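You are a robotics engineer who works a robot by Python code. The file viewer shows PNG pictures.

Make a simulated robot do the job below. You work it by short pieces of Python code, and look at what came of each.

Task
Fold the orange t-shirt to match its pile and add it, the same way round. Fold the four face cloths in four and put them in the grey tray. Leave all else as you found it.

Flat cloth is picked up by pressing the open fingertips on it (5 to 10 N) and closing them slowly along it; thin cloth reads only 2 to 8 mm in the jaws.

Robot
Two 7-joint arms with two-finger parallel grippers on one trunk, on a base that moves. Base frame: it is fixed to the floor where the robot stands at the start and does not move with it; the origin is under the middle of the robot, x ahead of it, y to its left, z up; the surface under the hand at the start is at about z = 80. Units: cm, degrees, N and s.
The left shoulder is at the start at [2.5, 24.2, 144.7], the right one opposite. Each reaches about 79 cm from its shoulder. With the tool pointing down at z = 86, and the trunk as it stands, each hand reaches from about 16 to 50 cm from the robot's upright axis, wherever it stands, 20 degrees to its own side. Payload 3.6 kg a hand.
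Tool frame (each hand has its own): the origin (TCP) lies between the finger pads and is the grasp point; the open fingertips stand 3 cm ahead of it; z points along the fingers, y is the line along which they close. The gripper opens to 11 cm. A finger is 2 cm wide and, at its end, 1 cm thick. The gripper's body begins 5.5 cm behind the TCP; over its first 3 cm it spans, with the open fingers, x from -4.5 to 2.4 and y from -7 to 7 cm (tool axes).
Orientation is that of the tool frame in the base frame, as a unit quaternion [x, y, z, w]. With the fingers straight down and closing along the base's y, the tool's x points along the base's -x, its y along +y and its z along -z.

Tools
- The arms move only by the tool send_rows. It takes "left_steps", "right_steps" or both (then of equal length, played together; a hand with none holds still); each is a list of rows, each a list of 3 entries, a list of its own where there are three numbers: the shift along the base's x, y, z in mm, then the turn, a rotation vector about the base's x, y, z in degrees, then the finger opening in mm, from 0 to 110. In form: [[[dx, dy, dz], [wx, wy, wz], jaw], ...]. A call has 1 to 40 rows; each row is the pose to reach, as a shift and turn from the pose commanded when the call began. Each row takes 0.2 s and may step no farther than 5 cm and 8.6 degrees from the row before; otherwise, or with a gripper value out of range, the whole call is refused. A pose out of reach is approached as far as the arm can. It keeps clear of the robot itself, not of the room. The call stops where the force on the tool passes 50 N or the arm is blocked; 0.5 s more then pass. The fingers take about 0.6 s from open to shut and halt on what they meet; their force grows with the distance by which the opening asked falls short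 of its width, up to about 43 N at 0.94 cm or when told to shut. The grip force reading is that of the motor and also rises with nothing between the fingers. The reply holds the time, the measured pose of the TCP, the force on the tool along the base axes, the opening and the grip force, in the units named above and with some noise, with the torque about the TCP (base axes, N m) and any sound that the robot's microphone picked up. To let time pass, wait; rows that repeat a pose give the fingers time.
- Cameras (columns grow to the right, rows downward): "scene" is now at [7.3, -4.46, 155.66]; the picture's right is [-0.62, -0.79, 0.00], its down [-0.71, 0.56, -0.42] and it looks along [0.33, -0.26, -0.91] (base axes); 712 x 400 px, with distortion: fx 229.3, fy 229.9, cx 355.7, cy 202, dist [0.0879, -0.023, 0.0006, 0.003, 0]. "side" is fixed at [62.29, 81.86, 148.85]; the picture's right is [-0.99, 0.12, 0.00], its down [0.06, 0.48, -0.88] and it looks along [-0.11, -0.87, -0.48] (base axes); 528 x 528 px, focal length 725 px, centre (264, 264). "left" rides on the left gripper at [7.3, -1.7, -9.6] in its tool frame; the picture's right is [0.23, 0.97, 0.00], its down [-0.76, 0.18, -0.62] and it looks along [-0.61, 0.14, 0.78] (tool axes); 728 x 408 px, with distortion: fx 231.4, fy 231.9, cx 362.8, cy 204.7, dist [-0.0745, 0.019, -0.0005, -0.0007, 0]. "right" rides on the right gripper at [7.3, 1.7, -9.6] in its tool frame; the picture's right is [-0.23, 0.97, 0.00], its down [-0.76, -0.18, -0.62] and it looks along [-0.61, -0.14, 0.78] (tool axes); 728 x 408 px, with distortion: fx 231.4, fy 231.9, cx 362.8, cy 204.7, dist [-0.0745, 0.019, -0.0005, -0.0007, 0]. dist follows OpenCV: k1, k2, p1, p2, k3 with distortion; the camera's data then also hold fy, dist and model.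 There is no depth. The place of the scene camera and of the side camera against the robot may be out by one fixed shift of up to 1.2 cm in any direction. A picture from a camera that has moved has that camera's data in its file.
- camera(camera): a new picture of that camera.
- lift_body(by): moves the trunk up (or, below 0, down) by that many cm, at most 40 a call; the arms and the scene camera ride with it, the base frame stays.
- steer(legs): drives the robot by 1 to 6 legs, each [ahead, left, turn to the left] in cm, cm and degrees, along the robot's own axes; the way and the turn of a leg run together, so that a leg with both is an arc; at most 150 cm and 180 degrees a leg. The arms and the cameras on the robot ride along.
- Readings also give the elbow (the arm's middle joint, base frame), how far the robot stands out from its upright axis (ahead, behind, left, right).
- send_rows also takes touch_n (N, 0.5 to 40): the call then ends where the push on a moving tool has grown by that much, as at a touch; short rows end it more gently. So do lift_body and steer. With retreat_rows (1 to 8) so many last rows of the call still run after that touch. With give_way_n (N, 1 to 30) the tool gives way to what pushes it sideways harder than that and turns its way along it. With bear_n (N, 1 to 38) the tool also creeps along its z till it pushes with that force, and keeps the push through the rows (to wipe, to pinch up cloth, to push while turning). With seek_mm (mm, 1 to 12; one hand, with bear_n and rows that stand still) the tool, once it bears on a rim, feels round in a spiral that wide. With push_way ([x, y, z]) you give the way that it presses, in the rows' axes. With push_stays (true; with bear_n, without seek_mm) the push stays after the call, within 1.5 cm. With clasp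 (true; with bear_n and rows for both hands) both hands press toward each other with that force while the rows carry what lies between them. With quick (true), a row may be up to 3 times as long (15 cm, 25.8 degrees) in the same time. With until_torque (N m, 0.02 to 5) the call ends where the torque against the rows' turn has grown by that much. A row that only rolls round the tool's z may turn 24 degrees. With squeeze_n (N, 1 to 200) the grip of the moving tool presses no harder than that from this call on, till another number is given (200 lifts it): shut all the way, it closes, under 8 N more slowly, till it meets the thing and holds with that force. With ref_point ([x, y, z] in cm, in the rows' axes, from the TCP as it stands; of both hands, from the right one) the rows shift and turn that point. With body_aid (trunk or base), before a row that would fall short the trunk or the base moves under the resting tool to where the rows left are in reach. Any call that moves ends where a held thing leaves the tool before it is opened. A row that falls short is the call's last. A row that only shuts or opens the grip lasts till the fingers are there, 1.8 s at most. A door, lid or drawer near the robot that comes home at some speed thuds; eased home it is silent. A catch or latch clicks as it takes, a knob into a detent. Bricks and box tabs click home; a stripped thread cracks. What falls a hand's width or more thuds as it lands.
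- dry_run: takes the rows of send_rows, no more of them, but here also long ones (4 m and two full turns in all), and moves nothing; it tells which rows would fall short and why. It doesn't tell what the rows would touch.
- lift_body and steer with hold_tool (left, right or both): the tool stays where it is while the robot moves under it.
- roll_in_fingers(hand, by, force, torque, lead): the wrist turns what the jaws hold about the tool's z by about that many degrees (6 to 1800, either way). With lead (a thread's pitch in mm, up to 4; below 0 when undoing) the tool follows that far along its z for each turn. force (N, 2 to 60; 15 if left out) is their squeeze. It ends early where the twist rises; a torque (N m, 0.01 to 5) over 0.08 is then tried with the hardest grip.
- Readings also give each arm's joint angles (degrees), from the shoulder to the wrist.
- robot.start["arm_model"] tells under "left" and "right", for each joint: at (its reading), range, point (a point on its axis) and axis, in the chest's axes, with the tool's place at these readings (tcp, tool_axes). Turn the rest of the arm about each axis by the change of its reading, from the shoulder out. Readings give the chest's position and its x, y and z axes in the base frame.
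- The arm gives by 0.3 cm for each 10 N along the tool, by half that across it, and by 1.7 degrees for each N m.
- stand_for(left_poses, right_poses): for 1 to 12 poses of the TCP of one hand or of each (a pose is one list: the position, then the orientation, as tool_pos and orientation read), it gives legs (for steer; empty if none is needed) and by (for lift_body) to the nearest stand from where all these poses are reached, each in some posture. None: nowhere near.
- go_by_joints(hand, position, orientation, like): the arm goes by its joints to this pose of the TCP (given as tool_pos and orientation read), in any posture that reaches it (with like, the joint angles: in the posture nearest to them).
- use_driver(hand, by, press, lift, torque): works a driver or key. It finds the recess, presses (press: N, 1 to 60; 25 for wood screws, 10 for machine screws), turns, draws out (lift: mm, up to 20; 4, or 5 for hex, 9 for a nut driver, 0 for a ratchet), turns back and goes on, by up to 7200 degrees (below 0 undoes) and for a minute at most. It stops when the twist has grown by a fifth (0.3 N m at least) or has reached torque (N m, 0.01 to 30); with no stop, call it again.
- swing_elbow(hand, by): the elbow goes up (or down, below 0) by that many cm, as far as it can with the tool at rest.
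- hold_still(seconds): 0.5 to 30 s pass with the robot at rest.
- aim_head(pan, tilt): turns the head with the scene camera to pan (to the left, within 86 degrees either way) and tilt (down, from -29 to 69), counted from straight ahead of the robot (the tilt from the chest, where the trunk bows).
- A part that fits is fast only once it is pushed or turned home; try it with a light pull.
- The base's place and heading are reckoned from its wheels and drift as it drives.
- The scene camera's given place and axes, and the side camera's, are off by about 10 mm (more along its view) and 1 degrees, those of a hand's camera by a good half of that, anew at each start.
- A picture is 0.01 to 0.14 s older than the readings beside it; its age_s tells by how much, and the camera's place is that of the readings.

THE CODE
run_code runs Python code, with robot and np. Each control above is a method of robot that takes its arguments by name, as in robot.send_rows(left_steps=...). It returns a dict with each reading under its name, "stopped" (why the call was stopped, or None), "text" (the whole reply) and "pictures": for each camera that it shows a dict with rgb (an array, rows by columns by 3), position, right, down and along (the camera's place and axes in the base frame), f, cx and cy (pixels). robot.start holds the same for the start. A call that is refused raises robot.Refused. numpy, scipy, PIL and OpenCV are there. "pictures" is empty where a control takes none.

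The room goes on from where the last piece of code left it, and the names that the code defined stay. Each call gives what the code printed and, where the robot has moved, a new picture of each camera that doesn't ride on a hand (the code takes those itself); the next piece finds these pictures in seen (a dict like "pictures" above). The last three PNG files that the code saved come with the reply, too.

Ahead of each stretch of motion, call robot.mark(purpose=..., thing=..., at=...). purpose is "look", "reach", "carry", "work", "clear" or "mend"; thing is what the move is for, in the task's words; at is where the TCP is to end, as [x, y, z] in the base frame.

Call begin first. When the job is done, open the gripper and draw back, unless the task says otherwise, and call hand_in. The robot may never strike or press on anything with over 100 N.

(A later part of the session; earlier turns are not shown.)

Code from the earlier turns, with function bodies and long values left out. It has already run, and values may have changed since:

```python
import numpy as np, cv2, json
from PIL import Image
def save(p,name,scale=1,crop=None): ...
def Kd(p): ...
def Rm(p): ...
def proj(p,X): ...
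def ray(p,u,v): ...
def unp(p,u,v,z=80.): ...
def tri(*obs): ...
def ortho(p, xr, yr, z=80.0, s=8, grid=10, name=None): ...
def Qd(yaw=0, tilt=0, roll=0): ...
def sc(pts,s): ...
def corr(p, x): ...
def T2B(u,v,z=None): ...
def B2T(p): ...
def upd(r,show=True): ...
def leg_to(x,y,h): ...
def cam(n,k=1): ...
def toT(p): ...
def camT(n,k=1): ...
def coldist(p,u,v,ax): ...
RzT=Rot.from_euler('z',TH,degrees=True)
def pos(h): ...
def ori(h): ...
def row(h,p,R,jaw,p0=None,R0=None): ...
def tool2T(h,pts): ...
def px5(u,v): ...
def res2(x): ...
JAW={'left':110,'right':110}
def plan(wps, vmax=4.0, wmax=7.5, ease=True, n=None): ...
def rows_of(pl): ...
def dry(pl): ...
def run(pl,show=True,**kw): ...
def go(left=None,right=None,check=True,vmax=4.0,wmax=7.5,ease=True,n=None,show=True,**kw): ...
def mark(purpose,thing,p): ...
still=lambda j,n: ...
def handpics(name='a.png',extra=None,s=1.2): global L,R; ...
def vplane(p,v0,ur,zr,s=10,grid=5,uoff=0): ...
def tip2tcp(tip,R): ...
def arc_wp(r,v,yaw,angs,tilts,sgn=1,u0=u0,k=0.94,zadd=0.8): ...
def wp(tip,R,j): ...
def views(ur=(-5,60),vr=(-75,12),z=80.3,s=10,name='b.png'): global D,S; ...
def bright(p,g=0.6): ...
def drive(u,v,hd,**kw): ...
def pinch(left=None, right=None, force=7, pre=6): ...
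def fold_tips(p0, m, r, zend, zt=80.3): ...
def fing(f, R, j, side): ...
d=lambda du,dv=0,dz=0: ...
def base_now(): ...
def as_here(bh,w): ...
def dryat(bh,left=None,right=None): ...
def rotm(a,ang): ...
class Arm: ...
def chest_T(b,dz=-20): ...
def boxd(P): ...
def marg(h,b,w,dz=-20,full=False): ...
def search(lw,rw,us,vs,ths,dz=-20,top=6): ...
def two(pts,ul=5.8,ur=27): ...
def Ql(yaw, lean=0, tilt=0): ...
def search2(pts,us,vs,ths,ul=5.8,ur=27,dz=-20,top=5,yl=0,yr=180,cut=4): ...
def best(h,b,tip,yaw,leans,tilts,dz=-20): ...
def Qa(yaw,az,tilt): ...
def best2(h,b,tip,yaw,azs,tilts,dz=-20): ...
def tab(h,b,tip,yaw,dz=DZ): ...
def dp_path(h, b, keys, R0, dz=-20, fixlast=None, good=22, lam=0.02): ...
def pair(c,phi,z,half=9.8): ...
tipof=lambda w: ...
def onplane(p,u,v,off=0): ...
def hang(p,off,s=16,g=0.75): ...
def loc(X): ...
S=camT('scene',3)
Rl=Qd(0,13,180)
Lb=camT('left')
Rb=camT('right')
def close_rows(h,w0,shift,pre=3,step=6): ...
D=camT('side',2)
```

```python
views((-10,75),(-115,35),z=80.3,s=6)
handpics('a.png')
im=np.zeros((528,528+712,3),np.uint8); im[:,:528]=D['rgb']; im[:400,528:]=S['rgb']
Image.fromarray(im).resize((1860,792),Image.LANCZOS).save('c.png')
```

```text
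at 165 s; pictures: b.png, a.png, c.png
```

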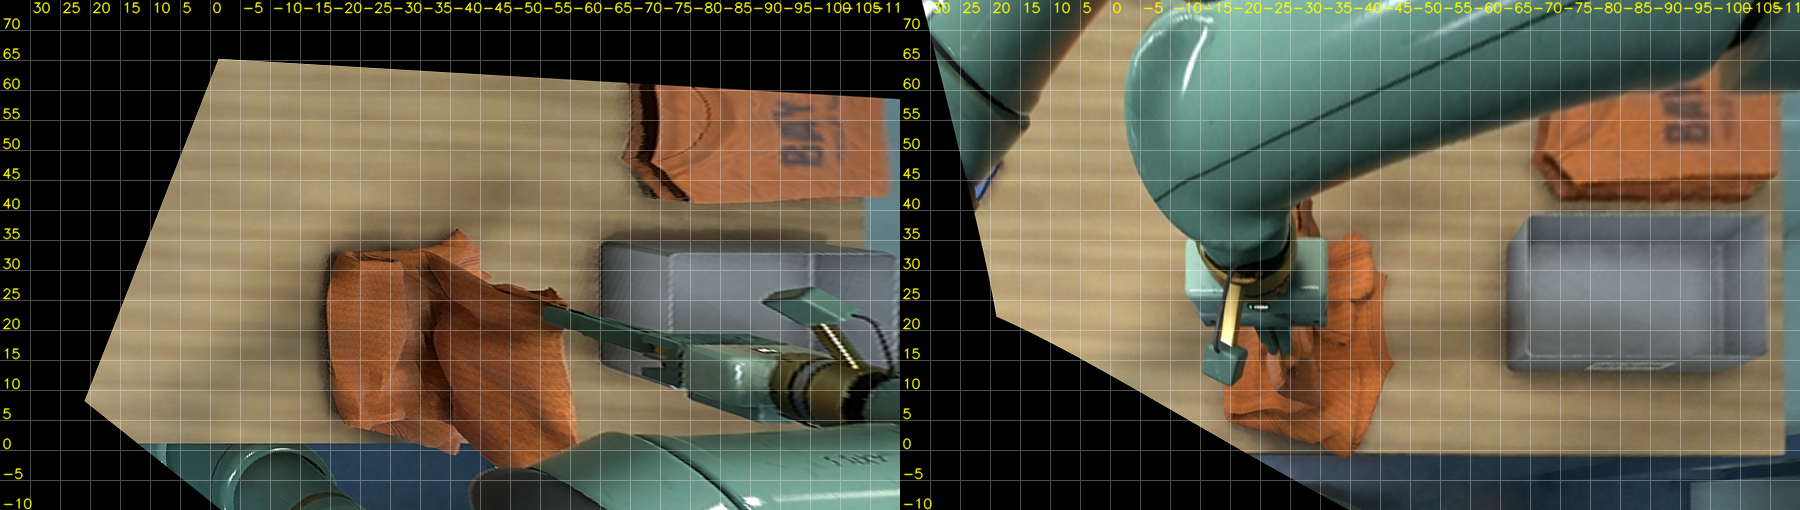

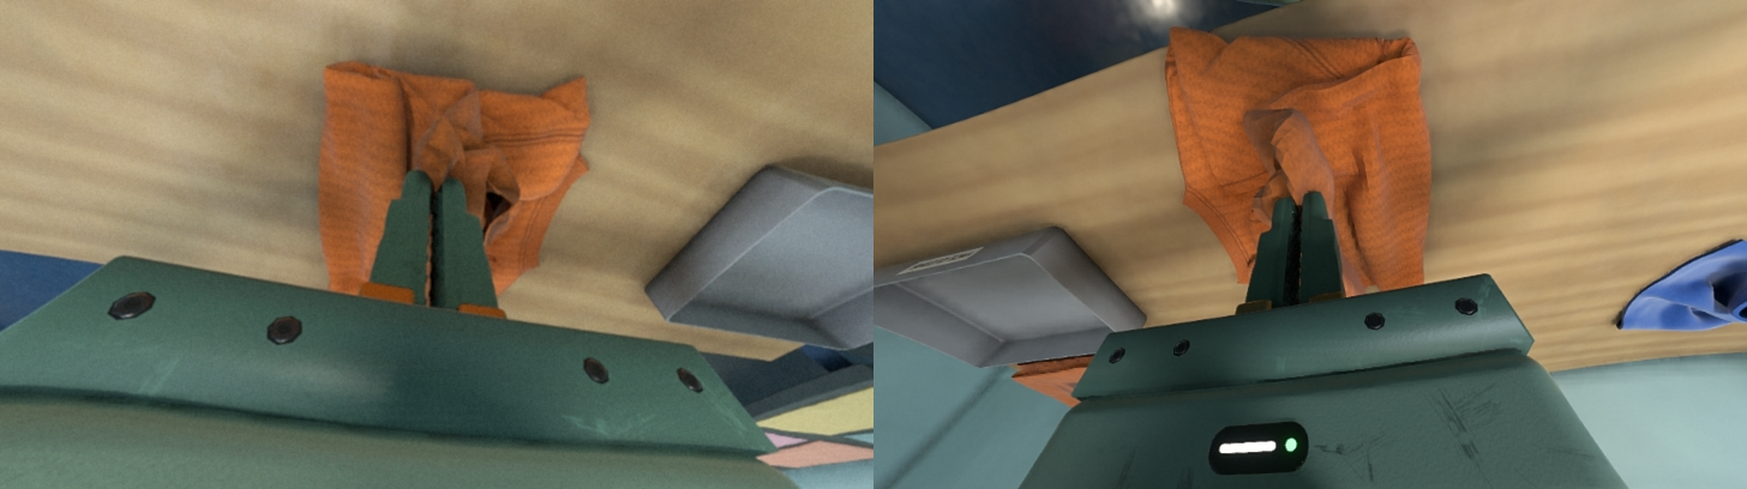

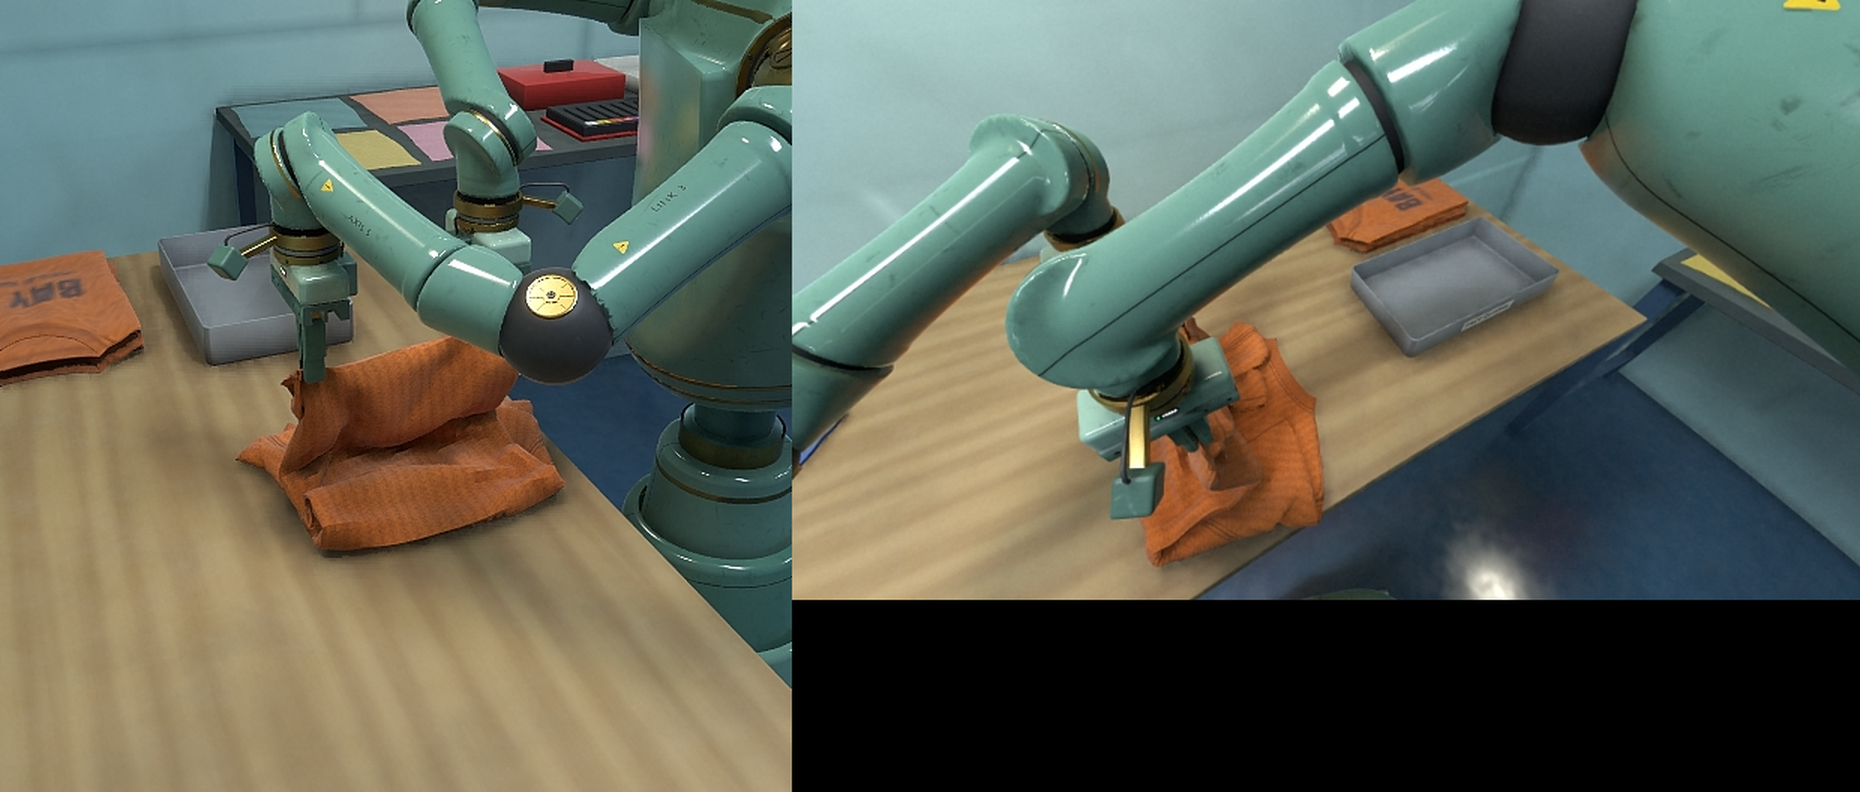

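```python
b=base_now()
bh=(b[0],b[1]+35,b[2])
lw=[wp([29.7,11,89],Qa(180,60,10),0),wp([29.6,15,82],Qa(180,60,15),0)]
rw=[wp([10.3,9,89],Qa(0,60,20),0),wp([10.2,13,82],Qa(0,60,30),0)]
for w in lw: print('L',marg('left',bh,w,full=True))
for w in rw: print('R',marg('right',bh,w,full=True))
mark('mend','orange t-shirt',[29.6,15,85])
r=drive(*bh)
views((-10,50),(-65,35),z=80.3,s=8)
handpics('a.png')
```

```text
L (np.float64(49.04724274464064), array([  69.,   38.,  -79.,   95.,  100., -115.,  -67.]), array([ 17.6,  34.6, 113.4]), np.float64(44.9))
L (np.float64(52.212124996800924), array([  62.,   39.,  -81.,   92.,   87., -107.,  -72.]), array([ 15.9,  35.9, 110.5]), np.float64(46.0))
R (np.float64(23.664974473720974), array([ 62.,   1., -89., 102.,  79., -94., 108.]), array([ -1. , -25.4, 107.5]), np.float64(42.2))
R (np.float64(23.292085359832754), array([ 50.,   0., -92.,  94.,  57., -74.,  97.]), array([ -4.9, -23.8, 102.4]), np.float64(45.2))
leg [-11.6  33.    0. ]
t 167.8 stopped None
  left T [30.04  5.4  98.67] F [-0.9, 0.7, 1.4] w 0.37 g 15.0 elb [ 17.1  30.3 110.4] q [61.5, 30.4, -52.7, 93.0, 112.4, -137.0, -60.2]
  right T [10.59  3.26 98.7 ] F [-0.1, -0.2, 0.0] w 0.44 g 43.4 elb [  4.2 -22.3 129.9] q [107.8, -10.5, -113.2, 96.2, 121.6, -75.4, 103.5]
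  base [-1.33, 4.19, -5.4] [-23.9   4.4] chest [2.44, 4.11, 124.85] [0.9911, -0.0902, -0.0981] out [59.0, 29.0, 46.0, 30.0]
at 168 s; pictures: scene, side, b.png, a.png
```

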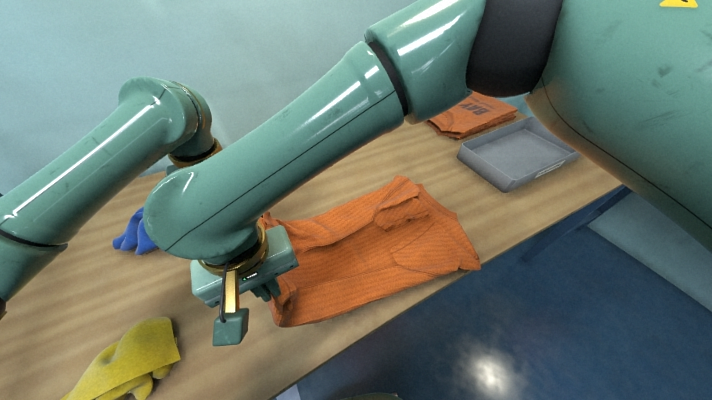

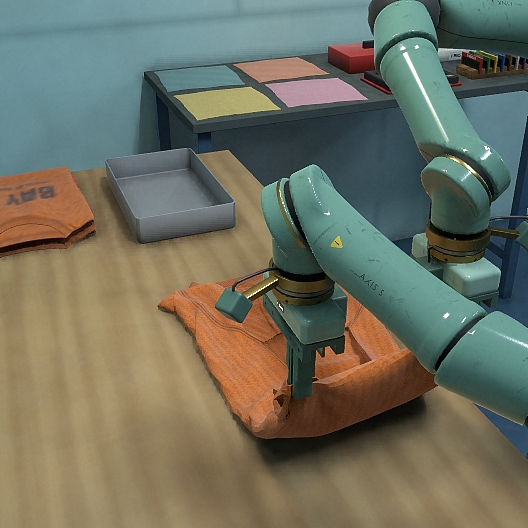

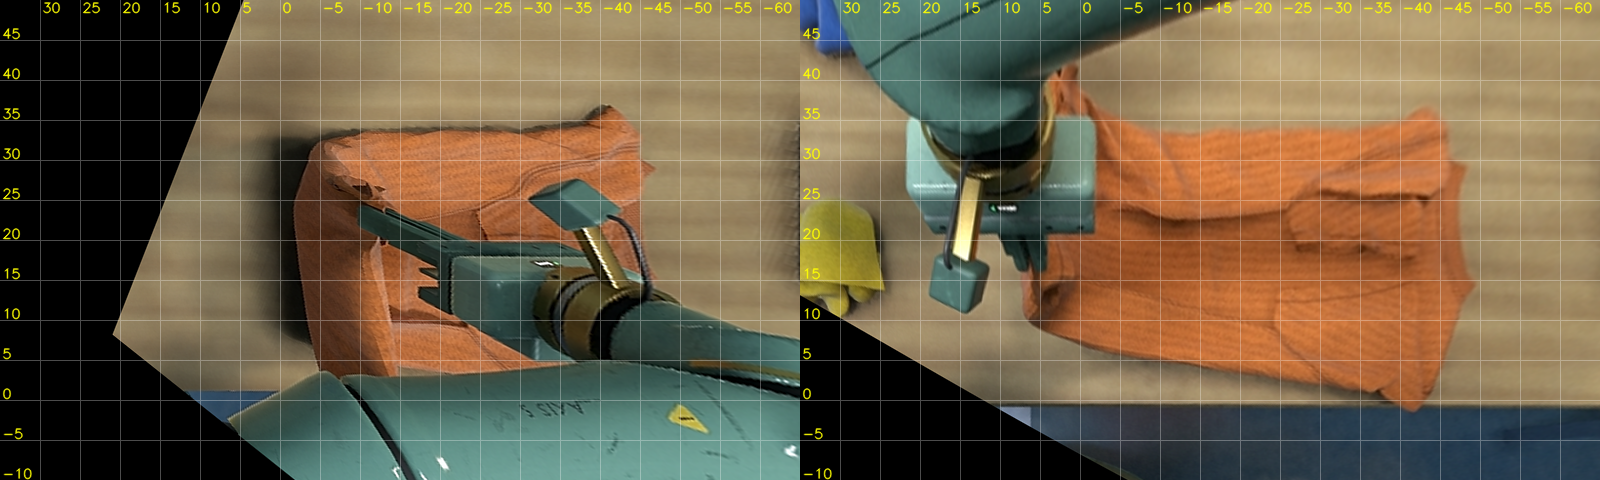

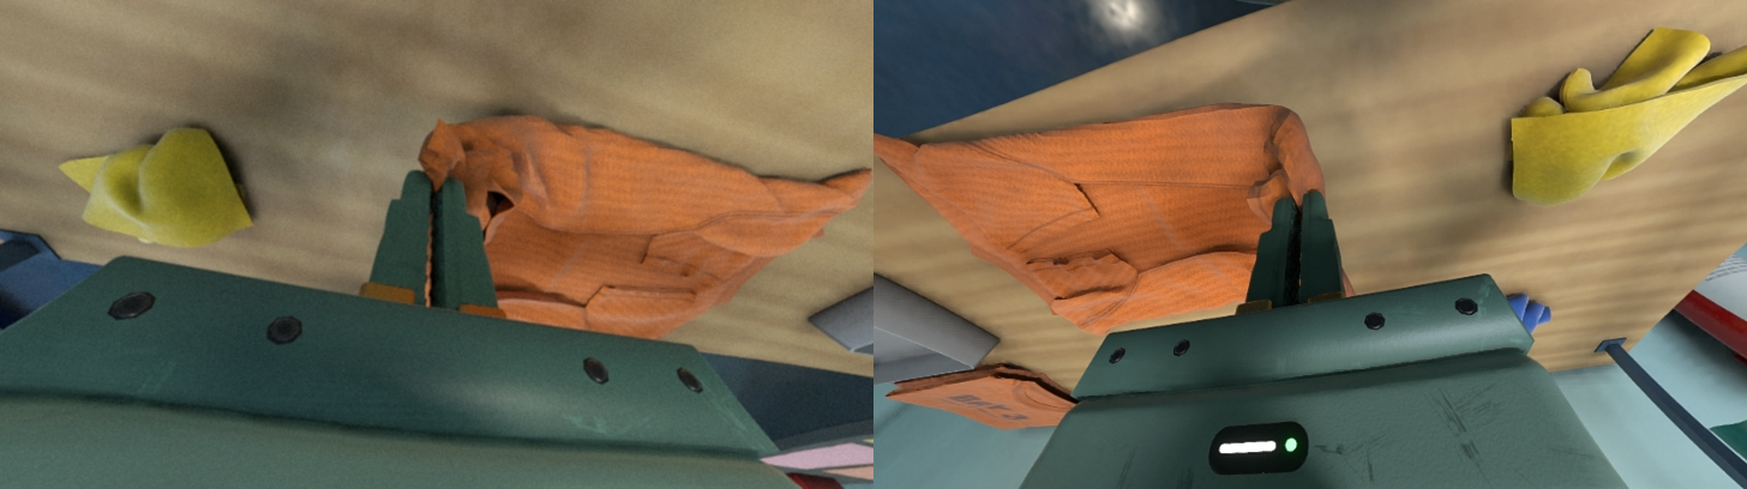

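```python
lw=[wp([30.0,10.5,90],Qa(180,60,8),0),wp([29.9,14.5,85],Qa(180,60,14),0),wp([29.8,16.5,81.8],Qa(180,60,18),0)]
rw=[wp([10.3,8.3,90],Qa(0,60,14),0),wp([10.0,12.3,85],Qa(0,60,25),0),wp([9.8,14.3,82.0],Qa(0,60,32),0)]
b=base_now()
for w in lw: print('L',marg('left',b,w))
for w in rw: print('R',marg('right',b,w))
mark('mend','orange t-shirt',list(lw[-1][0]))
r=go(left=lw,right=rw,vmax=3.0)
views((-10,50),(-65,35),z=80.3,s=8)
handpics('a.png')
```

```text
L 48.47173232782404
L 48.691720185598854
L 50.62430032922441
R 18.360540338566466
R 19.103904471515136
R 20.04563180056286
t 169.9 stopped None
  left T [29.29 15.59 84.62] F [-1.3, 0.7, 2.5] w 0.37 g 15.0 elb [ 11.5  35.4 104.7] q [42.8, 36.6, -55.2, 93.6, 78.3, -124.0, -74.5]
  right T [ 8.98 12.87 84.71] F [1.3, -2.1, 3.4] w 0.41 g 43.0 elb [  2.3 -22.1 113. ] q [75.4, -10.0, -118.8, 92.5, 55.3, -49.5, 120.3]
  base [-1.32, 4.16, -5.4] [-23.9   4.4] chest [2.43, 4.02, 124.91] [0.9911, -0.0903, -0.0977] out [55.0, 29.0, 49.0, 30.0]
   {"left joints allow a turn about the tool's z of": [100.0, -280.0], "right joints allow a turn about the tool's z of": [90.0, -320.0]}
at 170 s; pictures: scene, side, b.png, a.png
```

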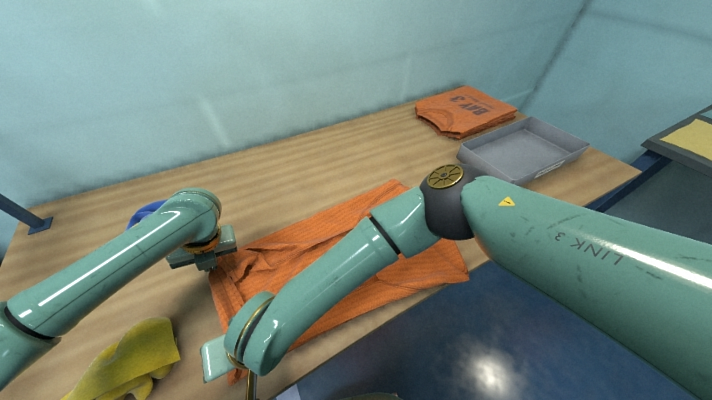

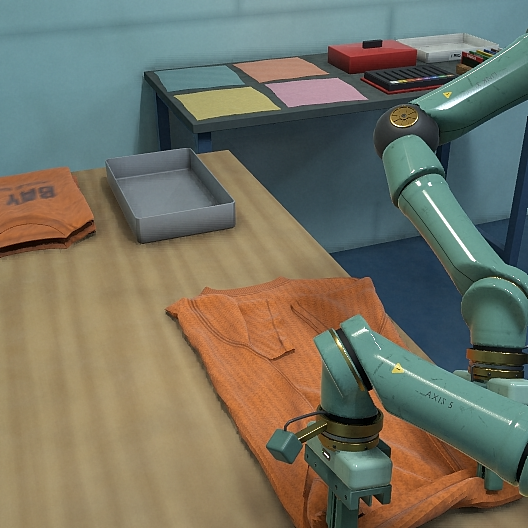

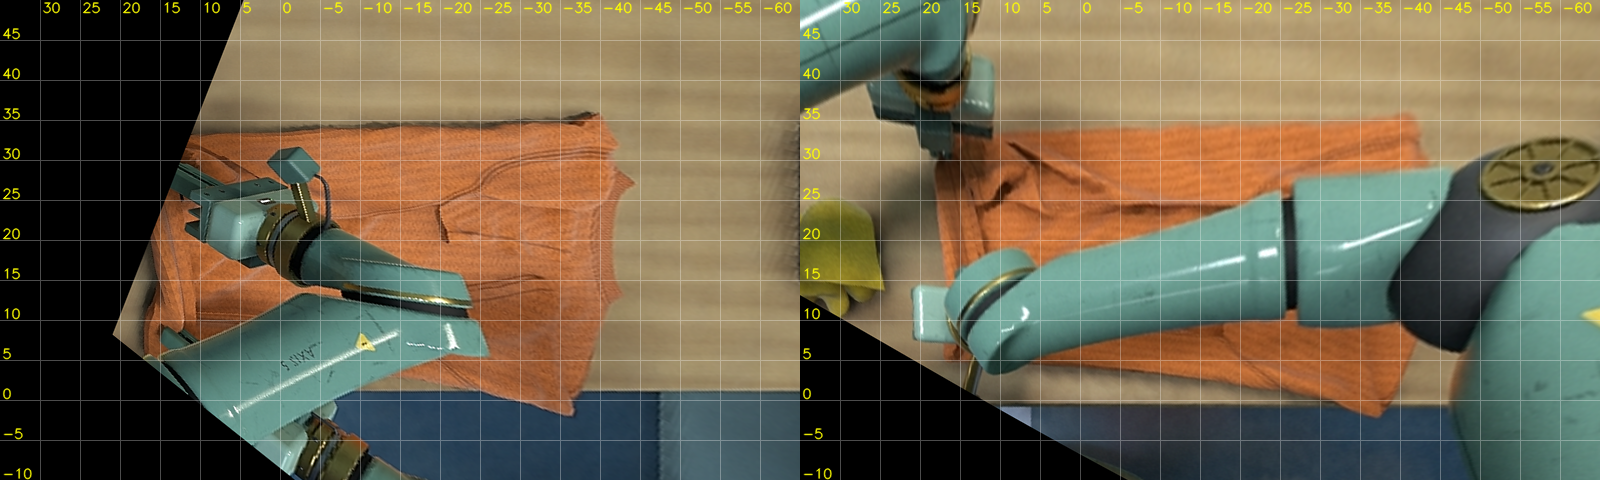

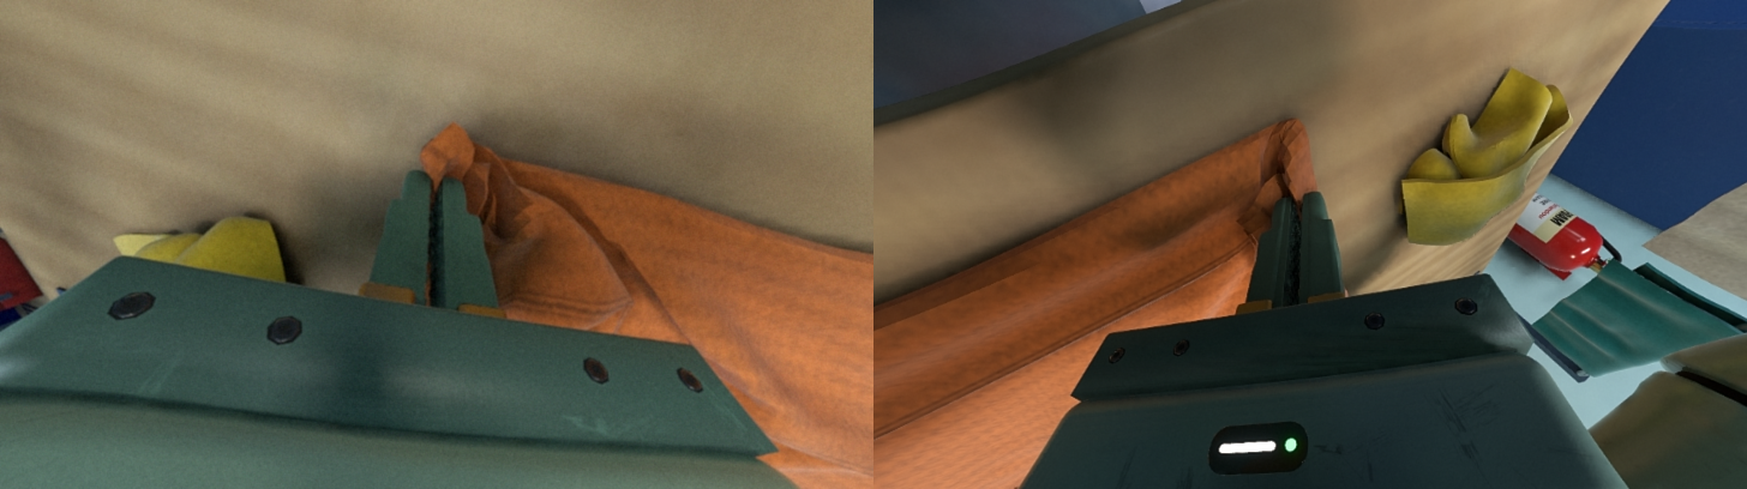

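```python
pl_,pr_=pos('left'),pos('right'); Rl,Rr=ori('left'),ori('right')
lw=[(pl_+[0,0.3,0.3],Rl,24),(pl_+[0,1.2,4],Rl,28),wp([29,10,96],Qa(180,60,5),32)]
rw=[(pr_+[0,0.3,0.3],Rr,24),(pr_+[0,1.2,4],Rr,28),wp([10,4,96],Qa(0,60,10),32)]
mark('clear','orange t-shirt',list(lw[-1][0]))
r=go(left=lw[:1],right=rw[:1],n=3,ease=False,show=False)
r=go(left=lw[1:],right=rw[1:],vmax=4.0)
views((-10,50),(-65,35),z=80.3,s=8)
handpics('a.png')
```

```text
t 172.9 stopped None
  left T [28.9   9.75 98.97] F [-0.6, 0.8, 1.5] w 3.06 g 0.0 elb [ 16.7  34.1 111.4] q [61.4, 37.9, -55.6, 101.3, 115.2, -139.6, -55.6]
  right T [ 9.72  3.54 98.94] F [-0.2, -0.4, 0.1] w 3.1 g 0.0 elb [  4.  -26.1 128.1] q [103.7, -3.4, -109.7, 105.9, 106.0, -69.7, 109.6]
  base [-1.32, 4.17, -5.4] [-23.9   4.4] chest [2.44, 4.05, 124.9] [0.9911, -0.0902, -0.0978] out [57.0, 29.0, 49.0, 30.0]
   {"left joints allow a turn about the tool's z of": [130.0, -240.0], "right joints allow a turn about the tool's z of": [90.0, -290.0]}
at 173 s; pictures: scene, side, b.png, a.png
```

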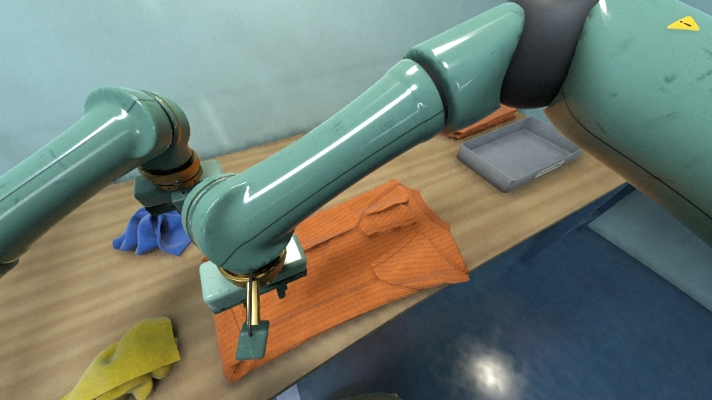

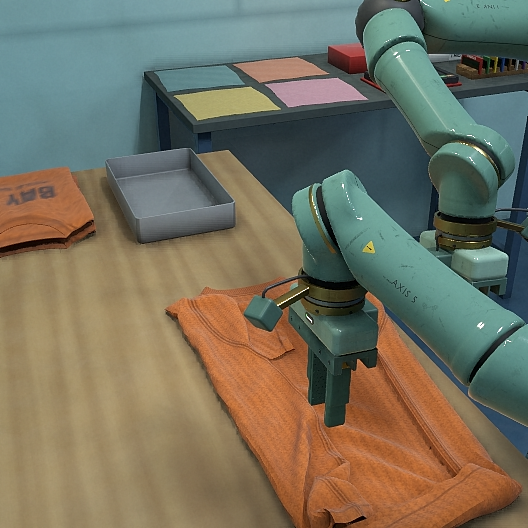

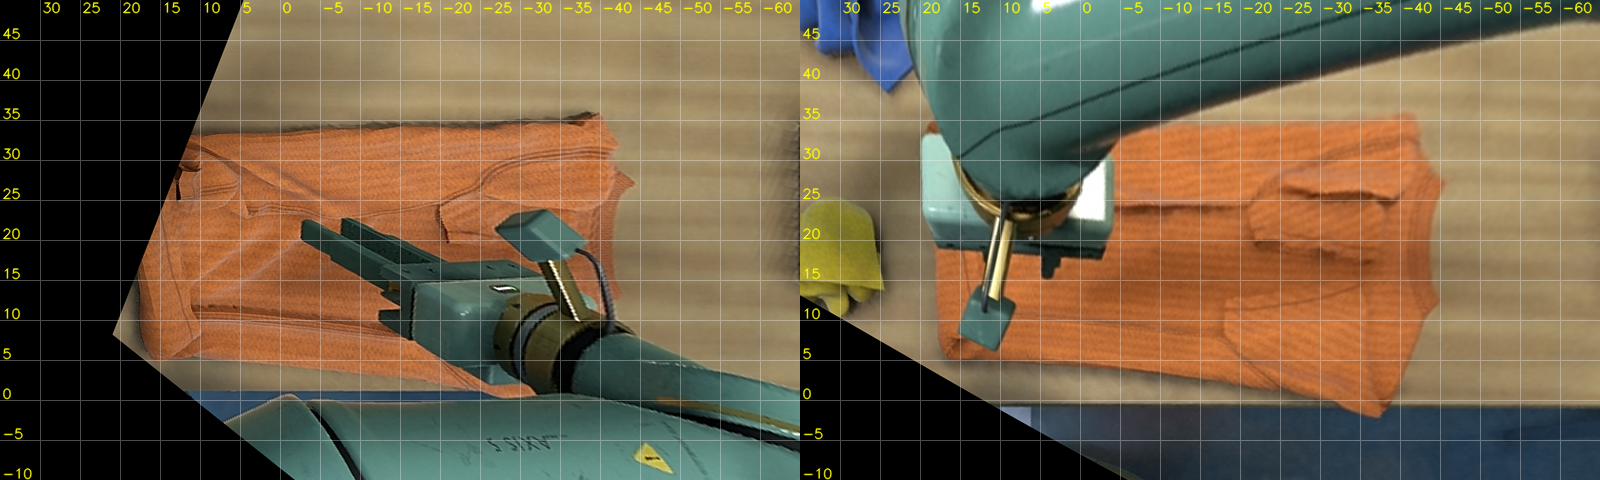

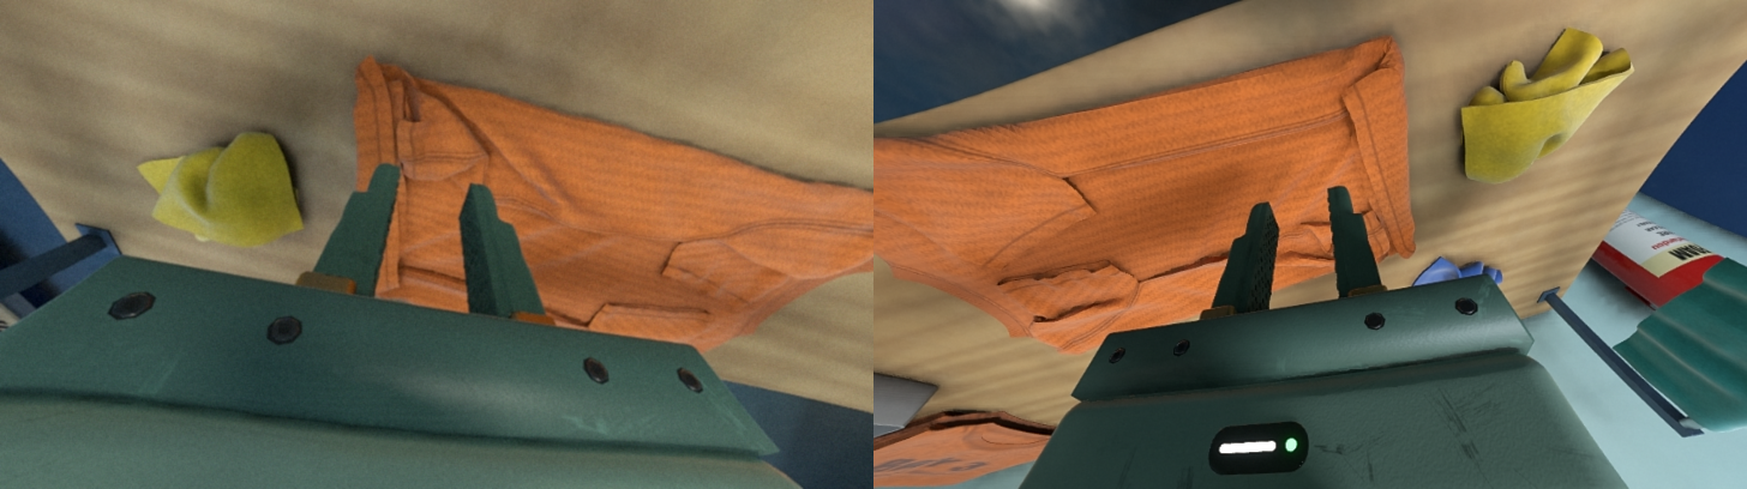

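```python
L=camT('left',2); R=camT('right',2)
a=ortho(L,(-5,42),(-50,28),z=80.7,s=14,grid=5); b=ortho(R,(-5,42),(-50,28),z=80.7,s=14,grid=5)
Image.fromarray(np.vstack([a,b])).save('a.png')
save(D,'b.png',3.2,crop=(140,250,528,528))
save(S,'c.png',4,crop=(200,160,490,400))
```

```text
at 173 s; pictures: a.png, b.png, c.png
```

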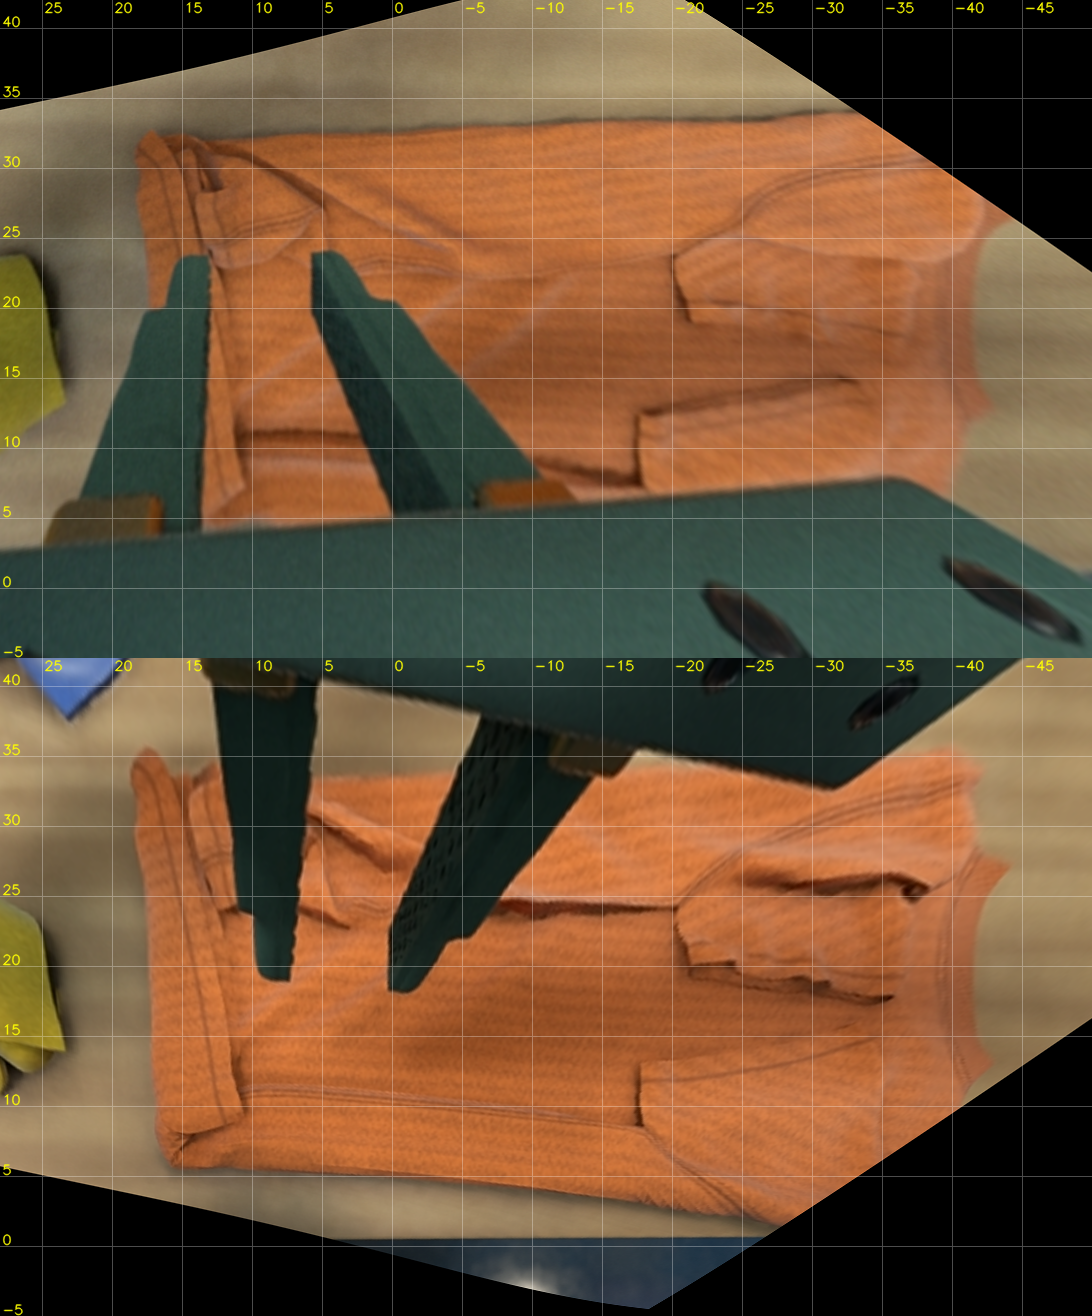

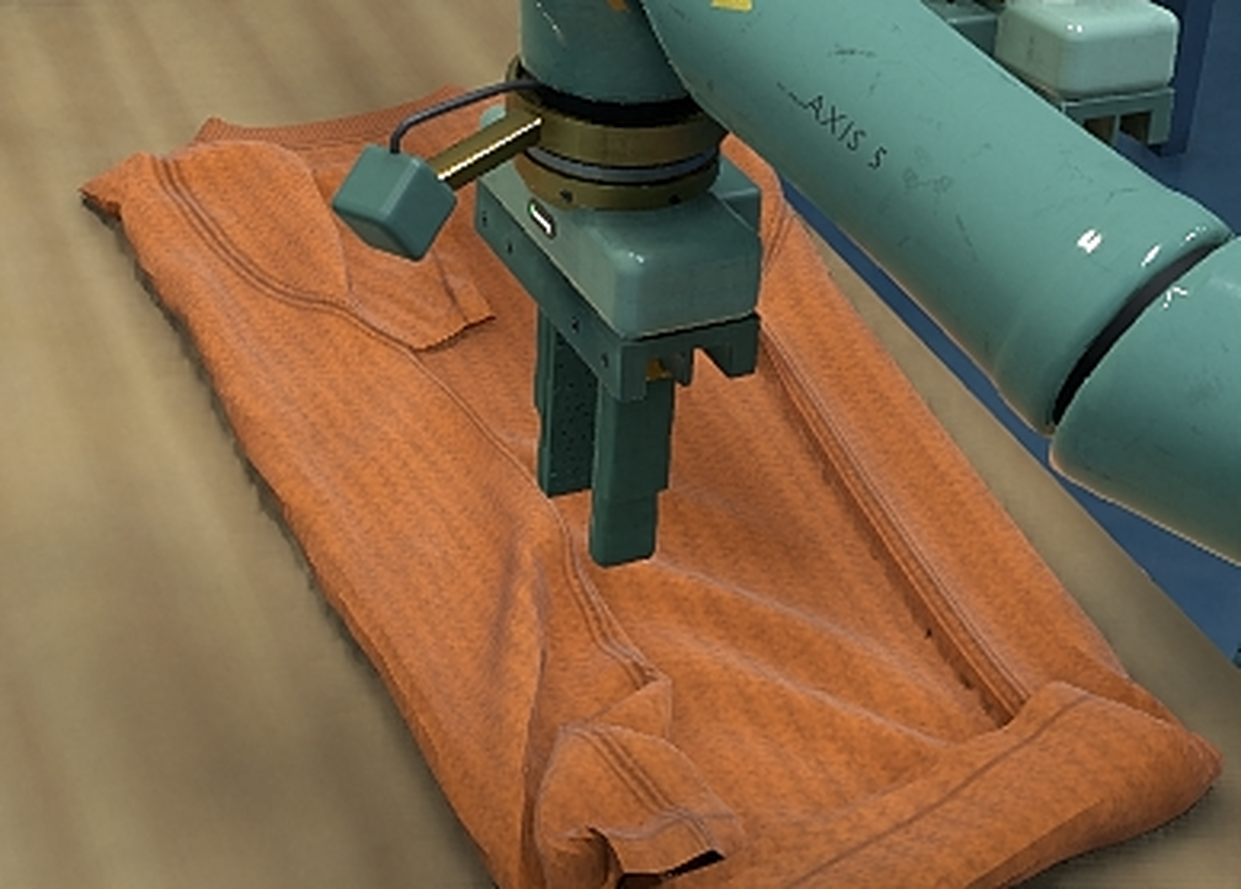

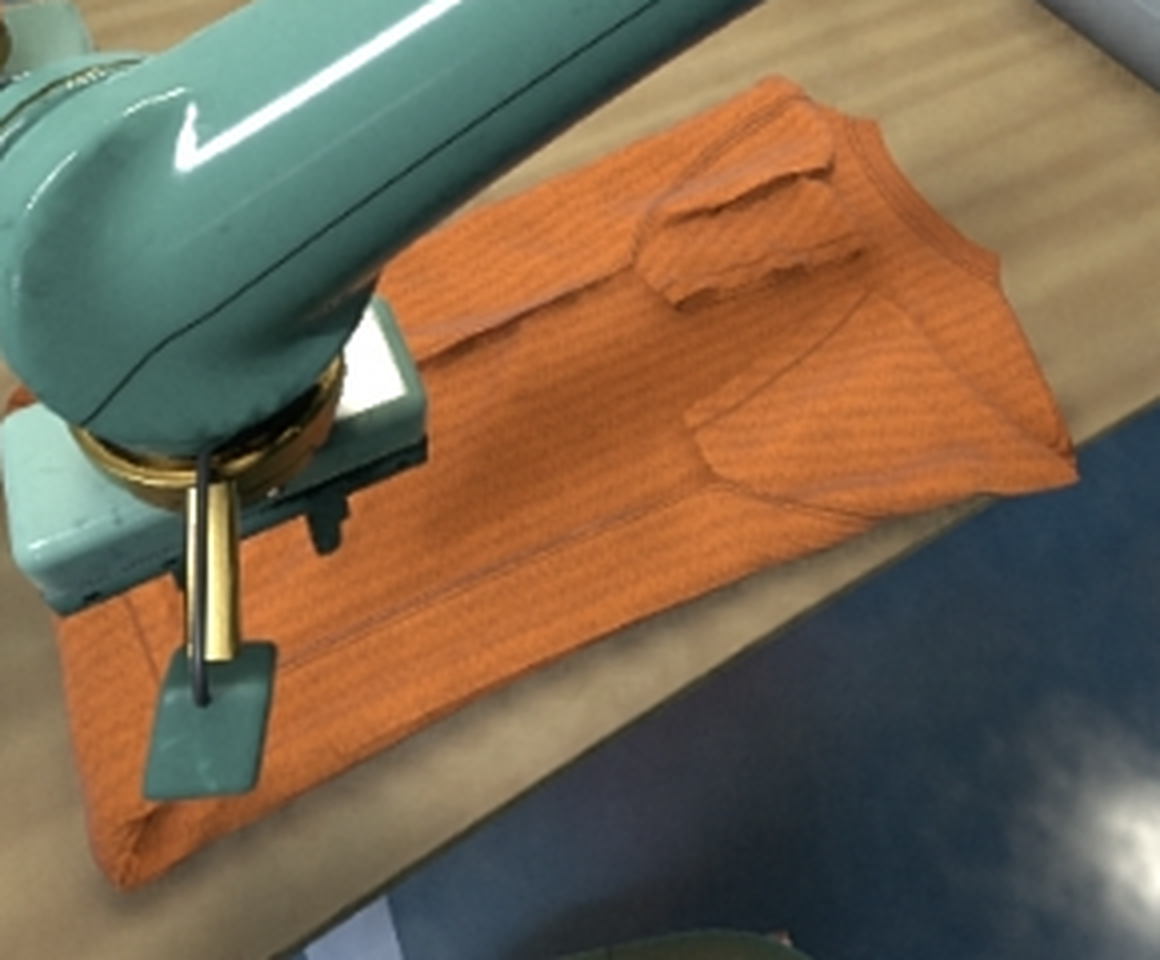

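```python
b=base_now()
Rl=Qa(180,75,18); Rr=Qa(0,65,35)
lw=[wp([27,2,87],Qa(180,75,12),0),wp([26.5,1.5,82.3],Rl,0),wp([26.5,4,81.5],Rl,0),wp([26.5,10,81.4],Rl,0),wp([26.5,15.5,81.3],Rl,0)]
rw=[wp([13,5,87],Qa(0,65,25),0),wp([13.5,5.5,82.2],Rr,0),wp([13.5,7.5,81.4],Rr,0),wp([13.3,12,81.4],Rr,0),wp([12.8,16,81.4],Rr,0)]
for w in lw+[wp([26.5,21,81.4],Rl,0)]: print('L',round(marg('left',b,w),1))
for w in rw+[wp([11.5,21.5,81.5],Qa(0,65,40),0)]: print('R',round(marg('right',b,w),1))
# clearance between the two hands
def handpts(h,w):
    p,R_,j=w; s=-1 if h=='left' else 1
    pts=[(p+R_.apply([x,y,z]),r) for x,y,z,r in[(0,0,1,1.5),(0,0,-3,2.5),(-1,4,-8,3.7),(-1,-4,-8,3.7),(-1,4,-12,4),(-1,-4,-12,4),(0,0,-17,5),(0,0,-24,6),(0,0,-30,6),(7.3,1.7*s,-9.6,2.5),(9,2*s,-12,3)]]
    return pts
def gap(lw_,rw_): return min(np.linalg.norm(a-c)-r1-r2 for a,r1 in handpts('left',lw_) for c,r2 in handpts('right',rw_))
print([round(gap(a,c),1) for a,c in zip(lw,rw)])
print(dry(plan({'left':lw,'right':rw},3.0)))
```

```text
L 46.7
L 36.1
L 40.5
L 52.5
L 49.1
L 44.3
R 29.9
R 33.8
R 30.3
R 23.1
R 16.7
R 10.7
[np.float64(5.6), np.float64(5.5), np.float64(5.4), np.float64(5.6), np.float64(6.1)]
every row is in reach
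at 173 s; pictures: scene, side
```

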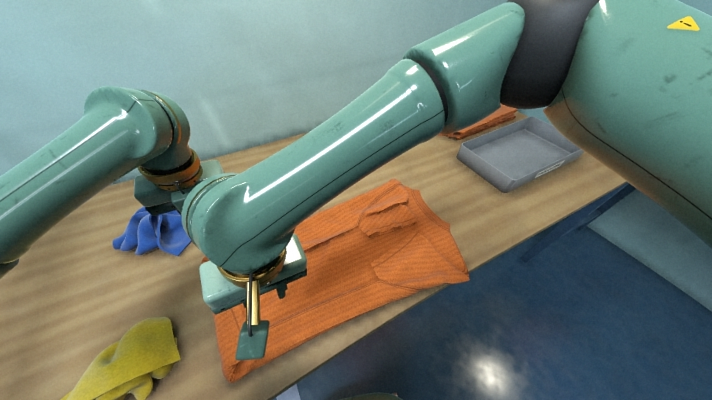

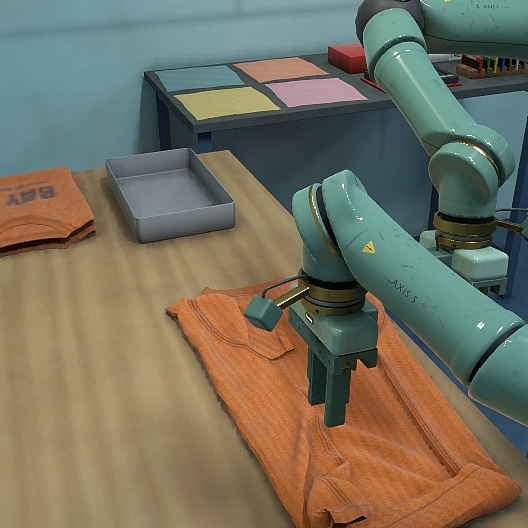

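```python
Rl=Qa(180,75,3); Rr=Qa(0,65,35)
lw=[wp([27,2,87],Rl,0),wp([26.5,1.0,82.3],Rl,0),wp([26.5,3.5,81.4],Rl,0),wp([26.5,10,81.3],Rl,0),wp([26.5,15.5,81.2],Rl,0)]
rw=[fing([13,4,87],Qa(0,65,25),28,-1),fing([13.5,4.5,82.4],Rr,28,-1),fing([13.5,6.5,81.55],Rr,28,-1),fing([13.3,11.5,81.55],Rr,28,-1),fing([12.8,15.5,81.55],Rr,28,-1)]
print([round(gap(a,c),1) for a,c in zip(lw,rw)],[round(marg('right',b,w)) for w in rw],[round(marg('left',b,w)) for w in lw])
mark('mend','orange t-shirt',list(lw[-1][0]))
r=go(left=lw,right=rw,vmax=2.2)
handpics('a.png')
```

```text
[np.float64(6.4), np.float64(6.2), np.float64(6.2), np.float64(6.5), np.float64(7.2)] [29, 33, 30, 22, 15] [52, 45, 48, 51, 46]
t 176.6 stopped None
  left T [26.4  15.34 84.22] F [-0.5, 0.1, 1.6] w 0.0 g 30.1 elb [  9.4  38.1 104. ] q [35.8, 40.3, -46.2, 98.2, 84.8, -115.5, -82.6]
  right T [11.95 15.59 85.07] F [-0.3, -0.7, -0.6] w 2.81 g 0.2 elb [  1.2 -20.7 110.5] q [69.2, -11.2, -111.0, 82.4, 62.2, -47.1, 103.6]
  base [-1.32, 4.16, -5.4] [-23.9   4.4] chest [2.43, 4.06, 124.91] [0.9911, -0.0903, -0.0977] out [53.0, 29.0, 51.0, 30.0]
   {"left joints allow a turn about the tool's z of": [90.0, -270.0], "right joints allow a turn about the tool's z of": [90.0, -300.0]}
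at 177 s; pictures: scene, side, a.png
```

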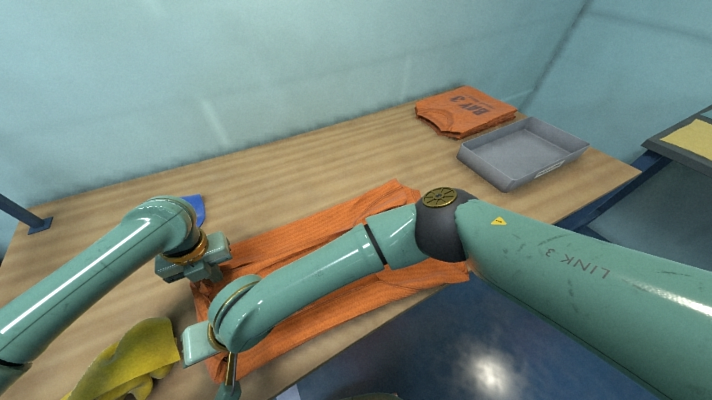

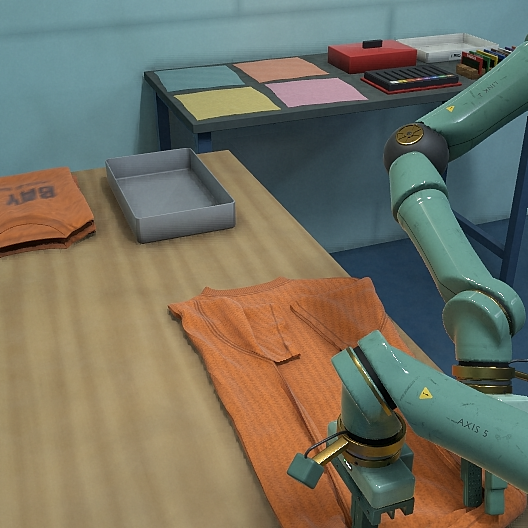

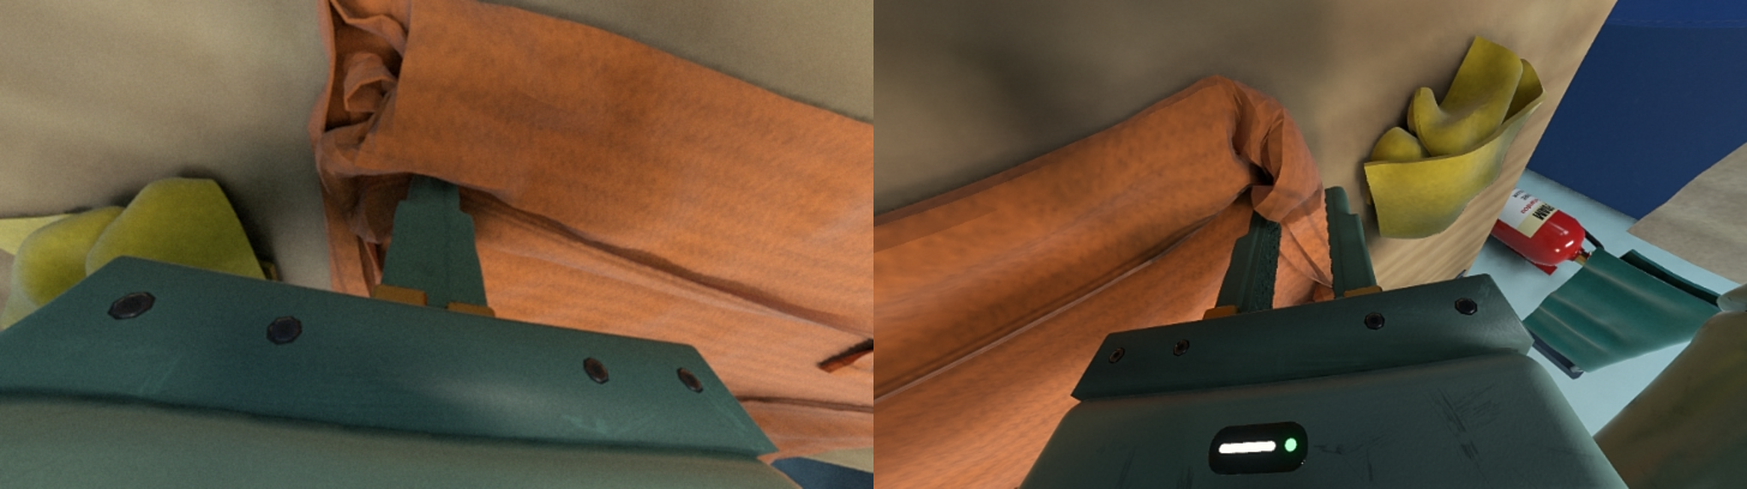

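```python
print(base_now(), pos('left'), pos('right'), JAW)
views((-10,50),(-60,40),z=80.7,s=8)
L=camT('left',2); R=camT('right',2)
a=np.hstack([L['rgb'][:330,150:600],R['rgb'][:330,150:600]])
Image.fromarray(a).resize((1800,660),Image.LANCZOS).save('a.png')
save(S,'c.png',5,crop=(90,220,330,400))
```

```text
[-23.94397984   4.3575766  -19.8       ] [26.39956085 15.34276711 84.22      ] [11.94817048 15.59459333 85.07      ] {'left': np.float64(0.0), 'right': np.float64(28.0)}
at 177 s; pictures: b.png, a.png, c.png
```

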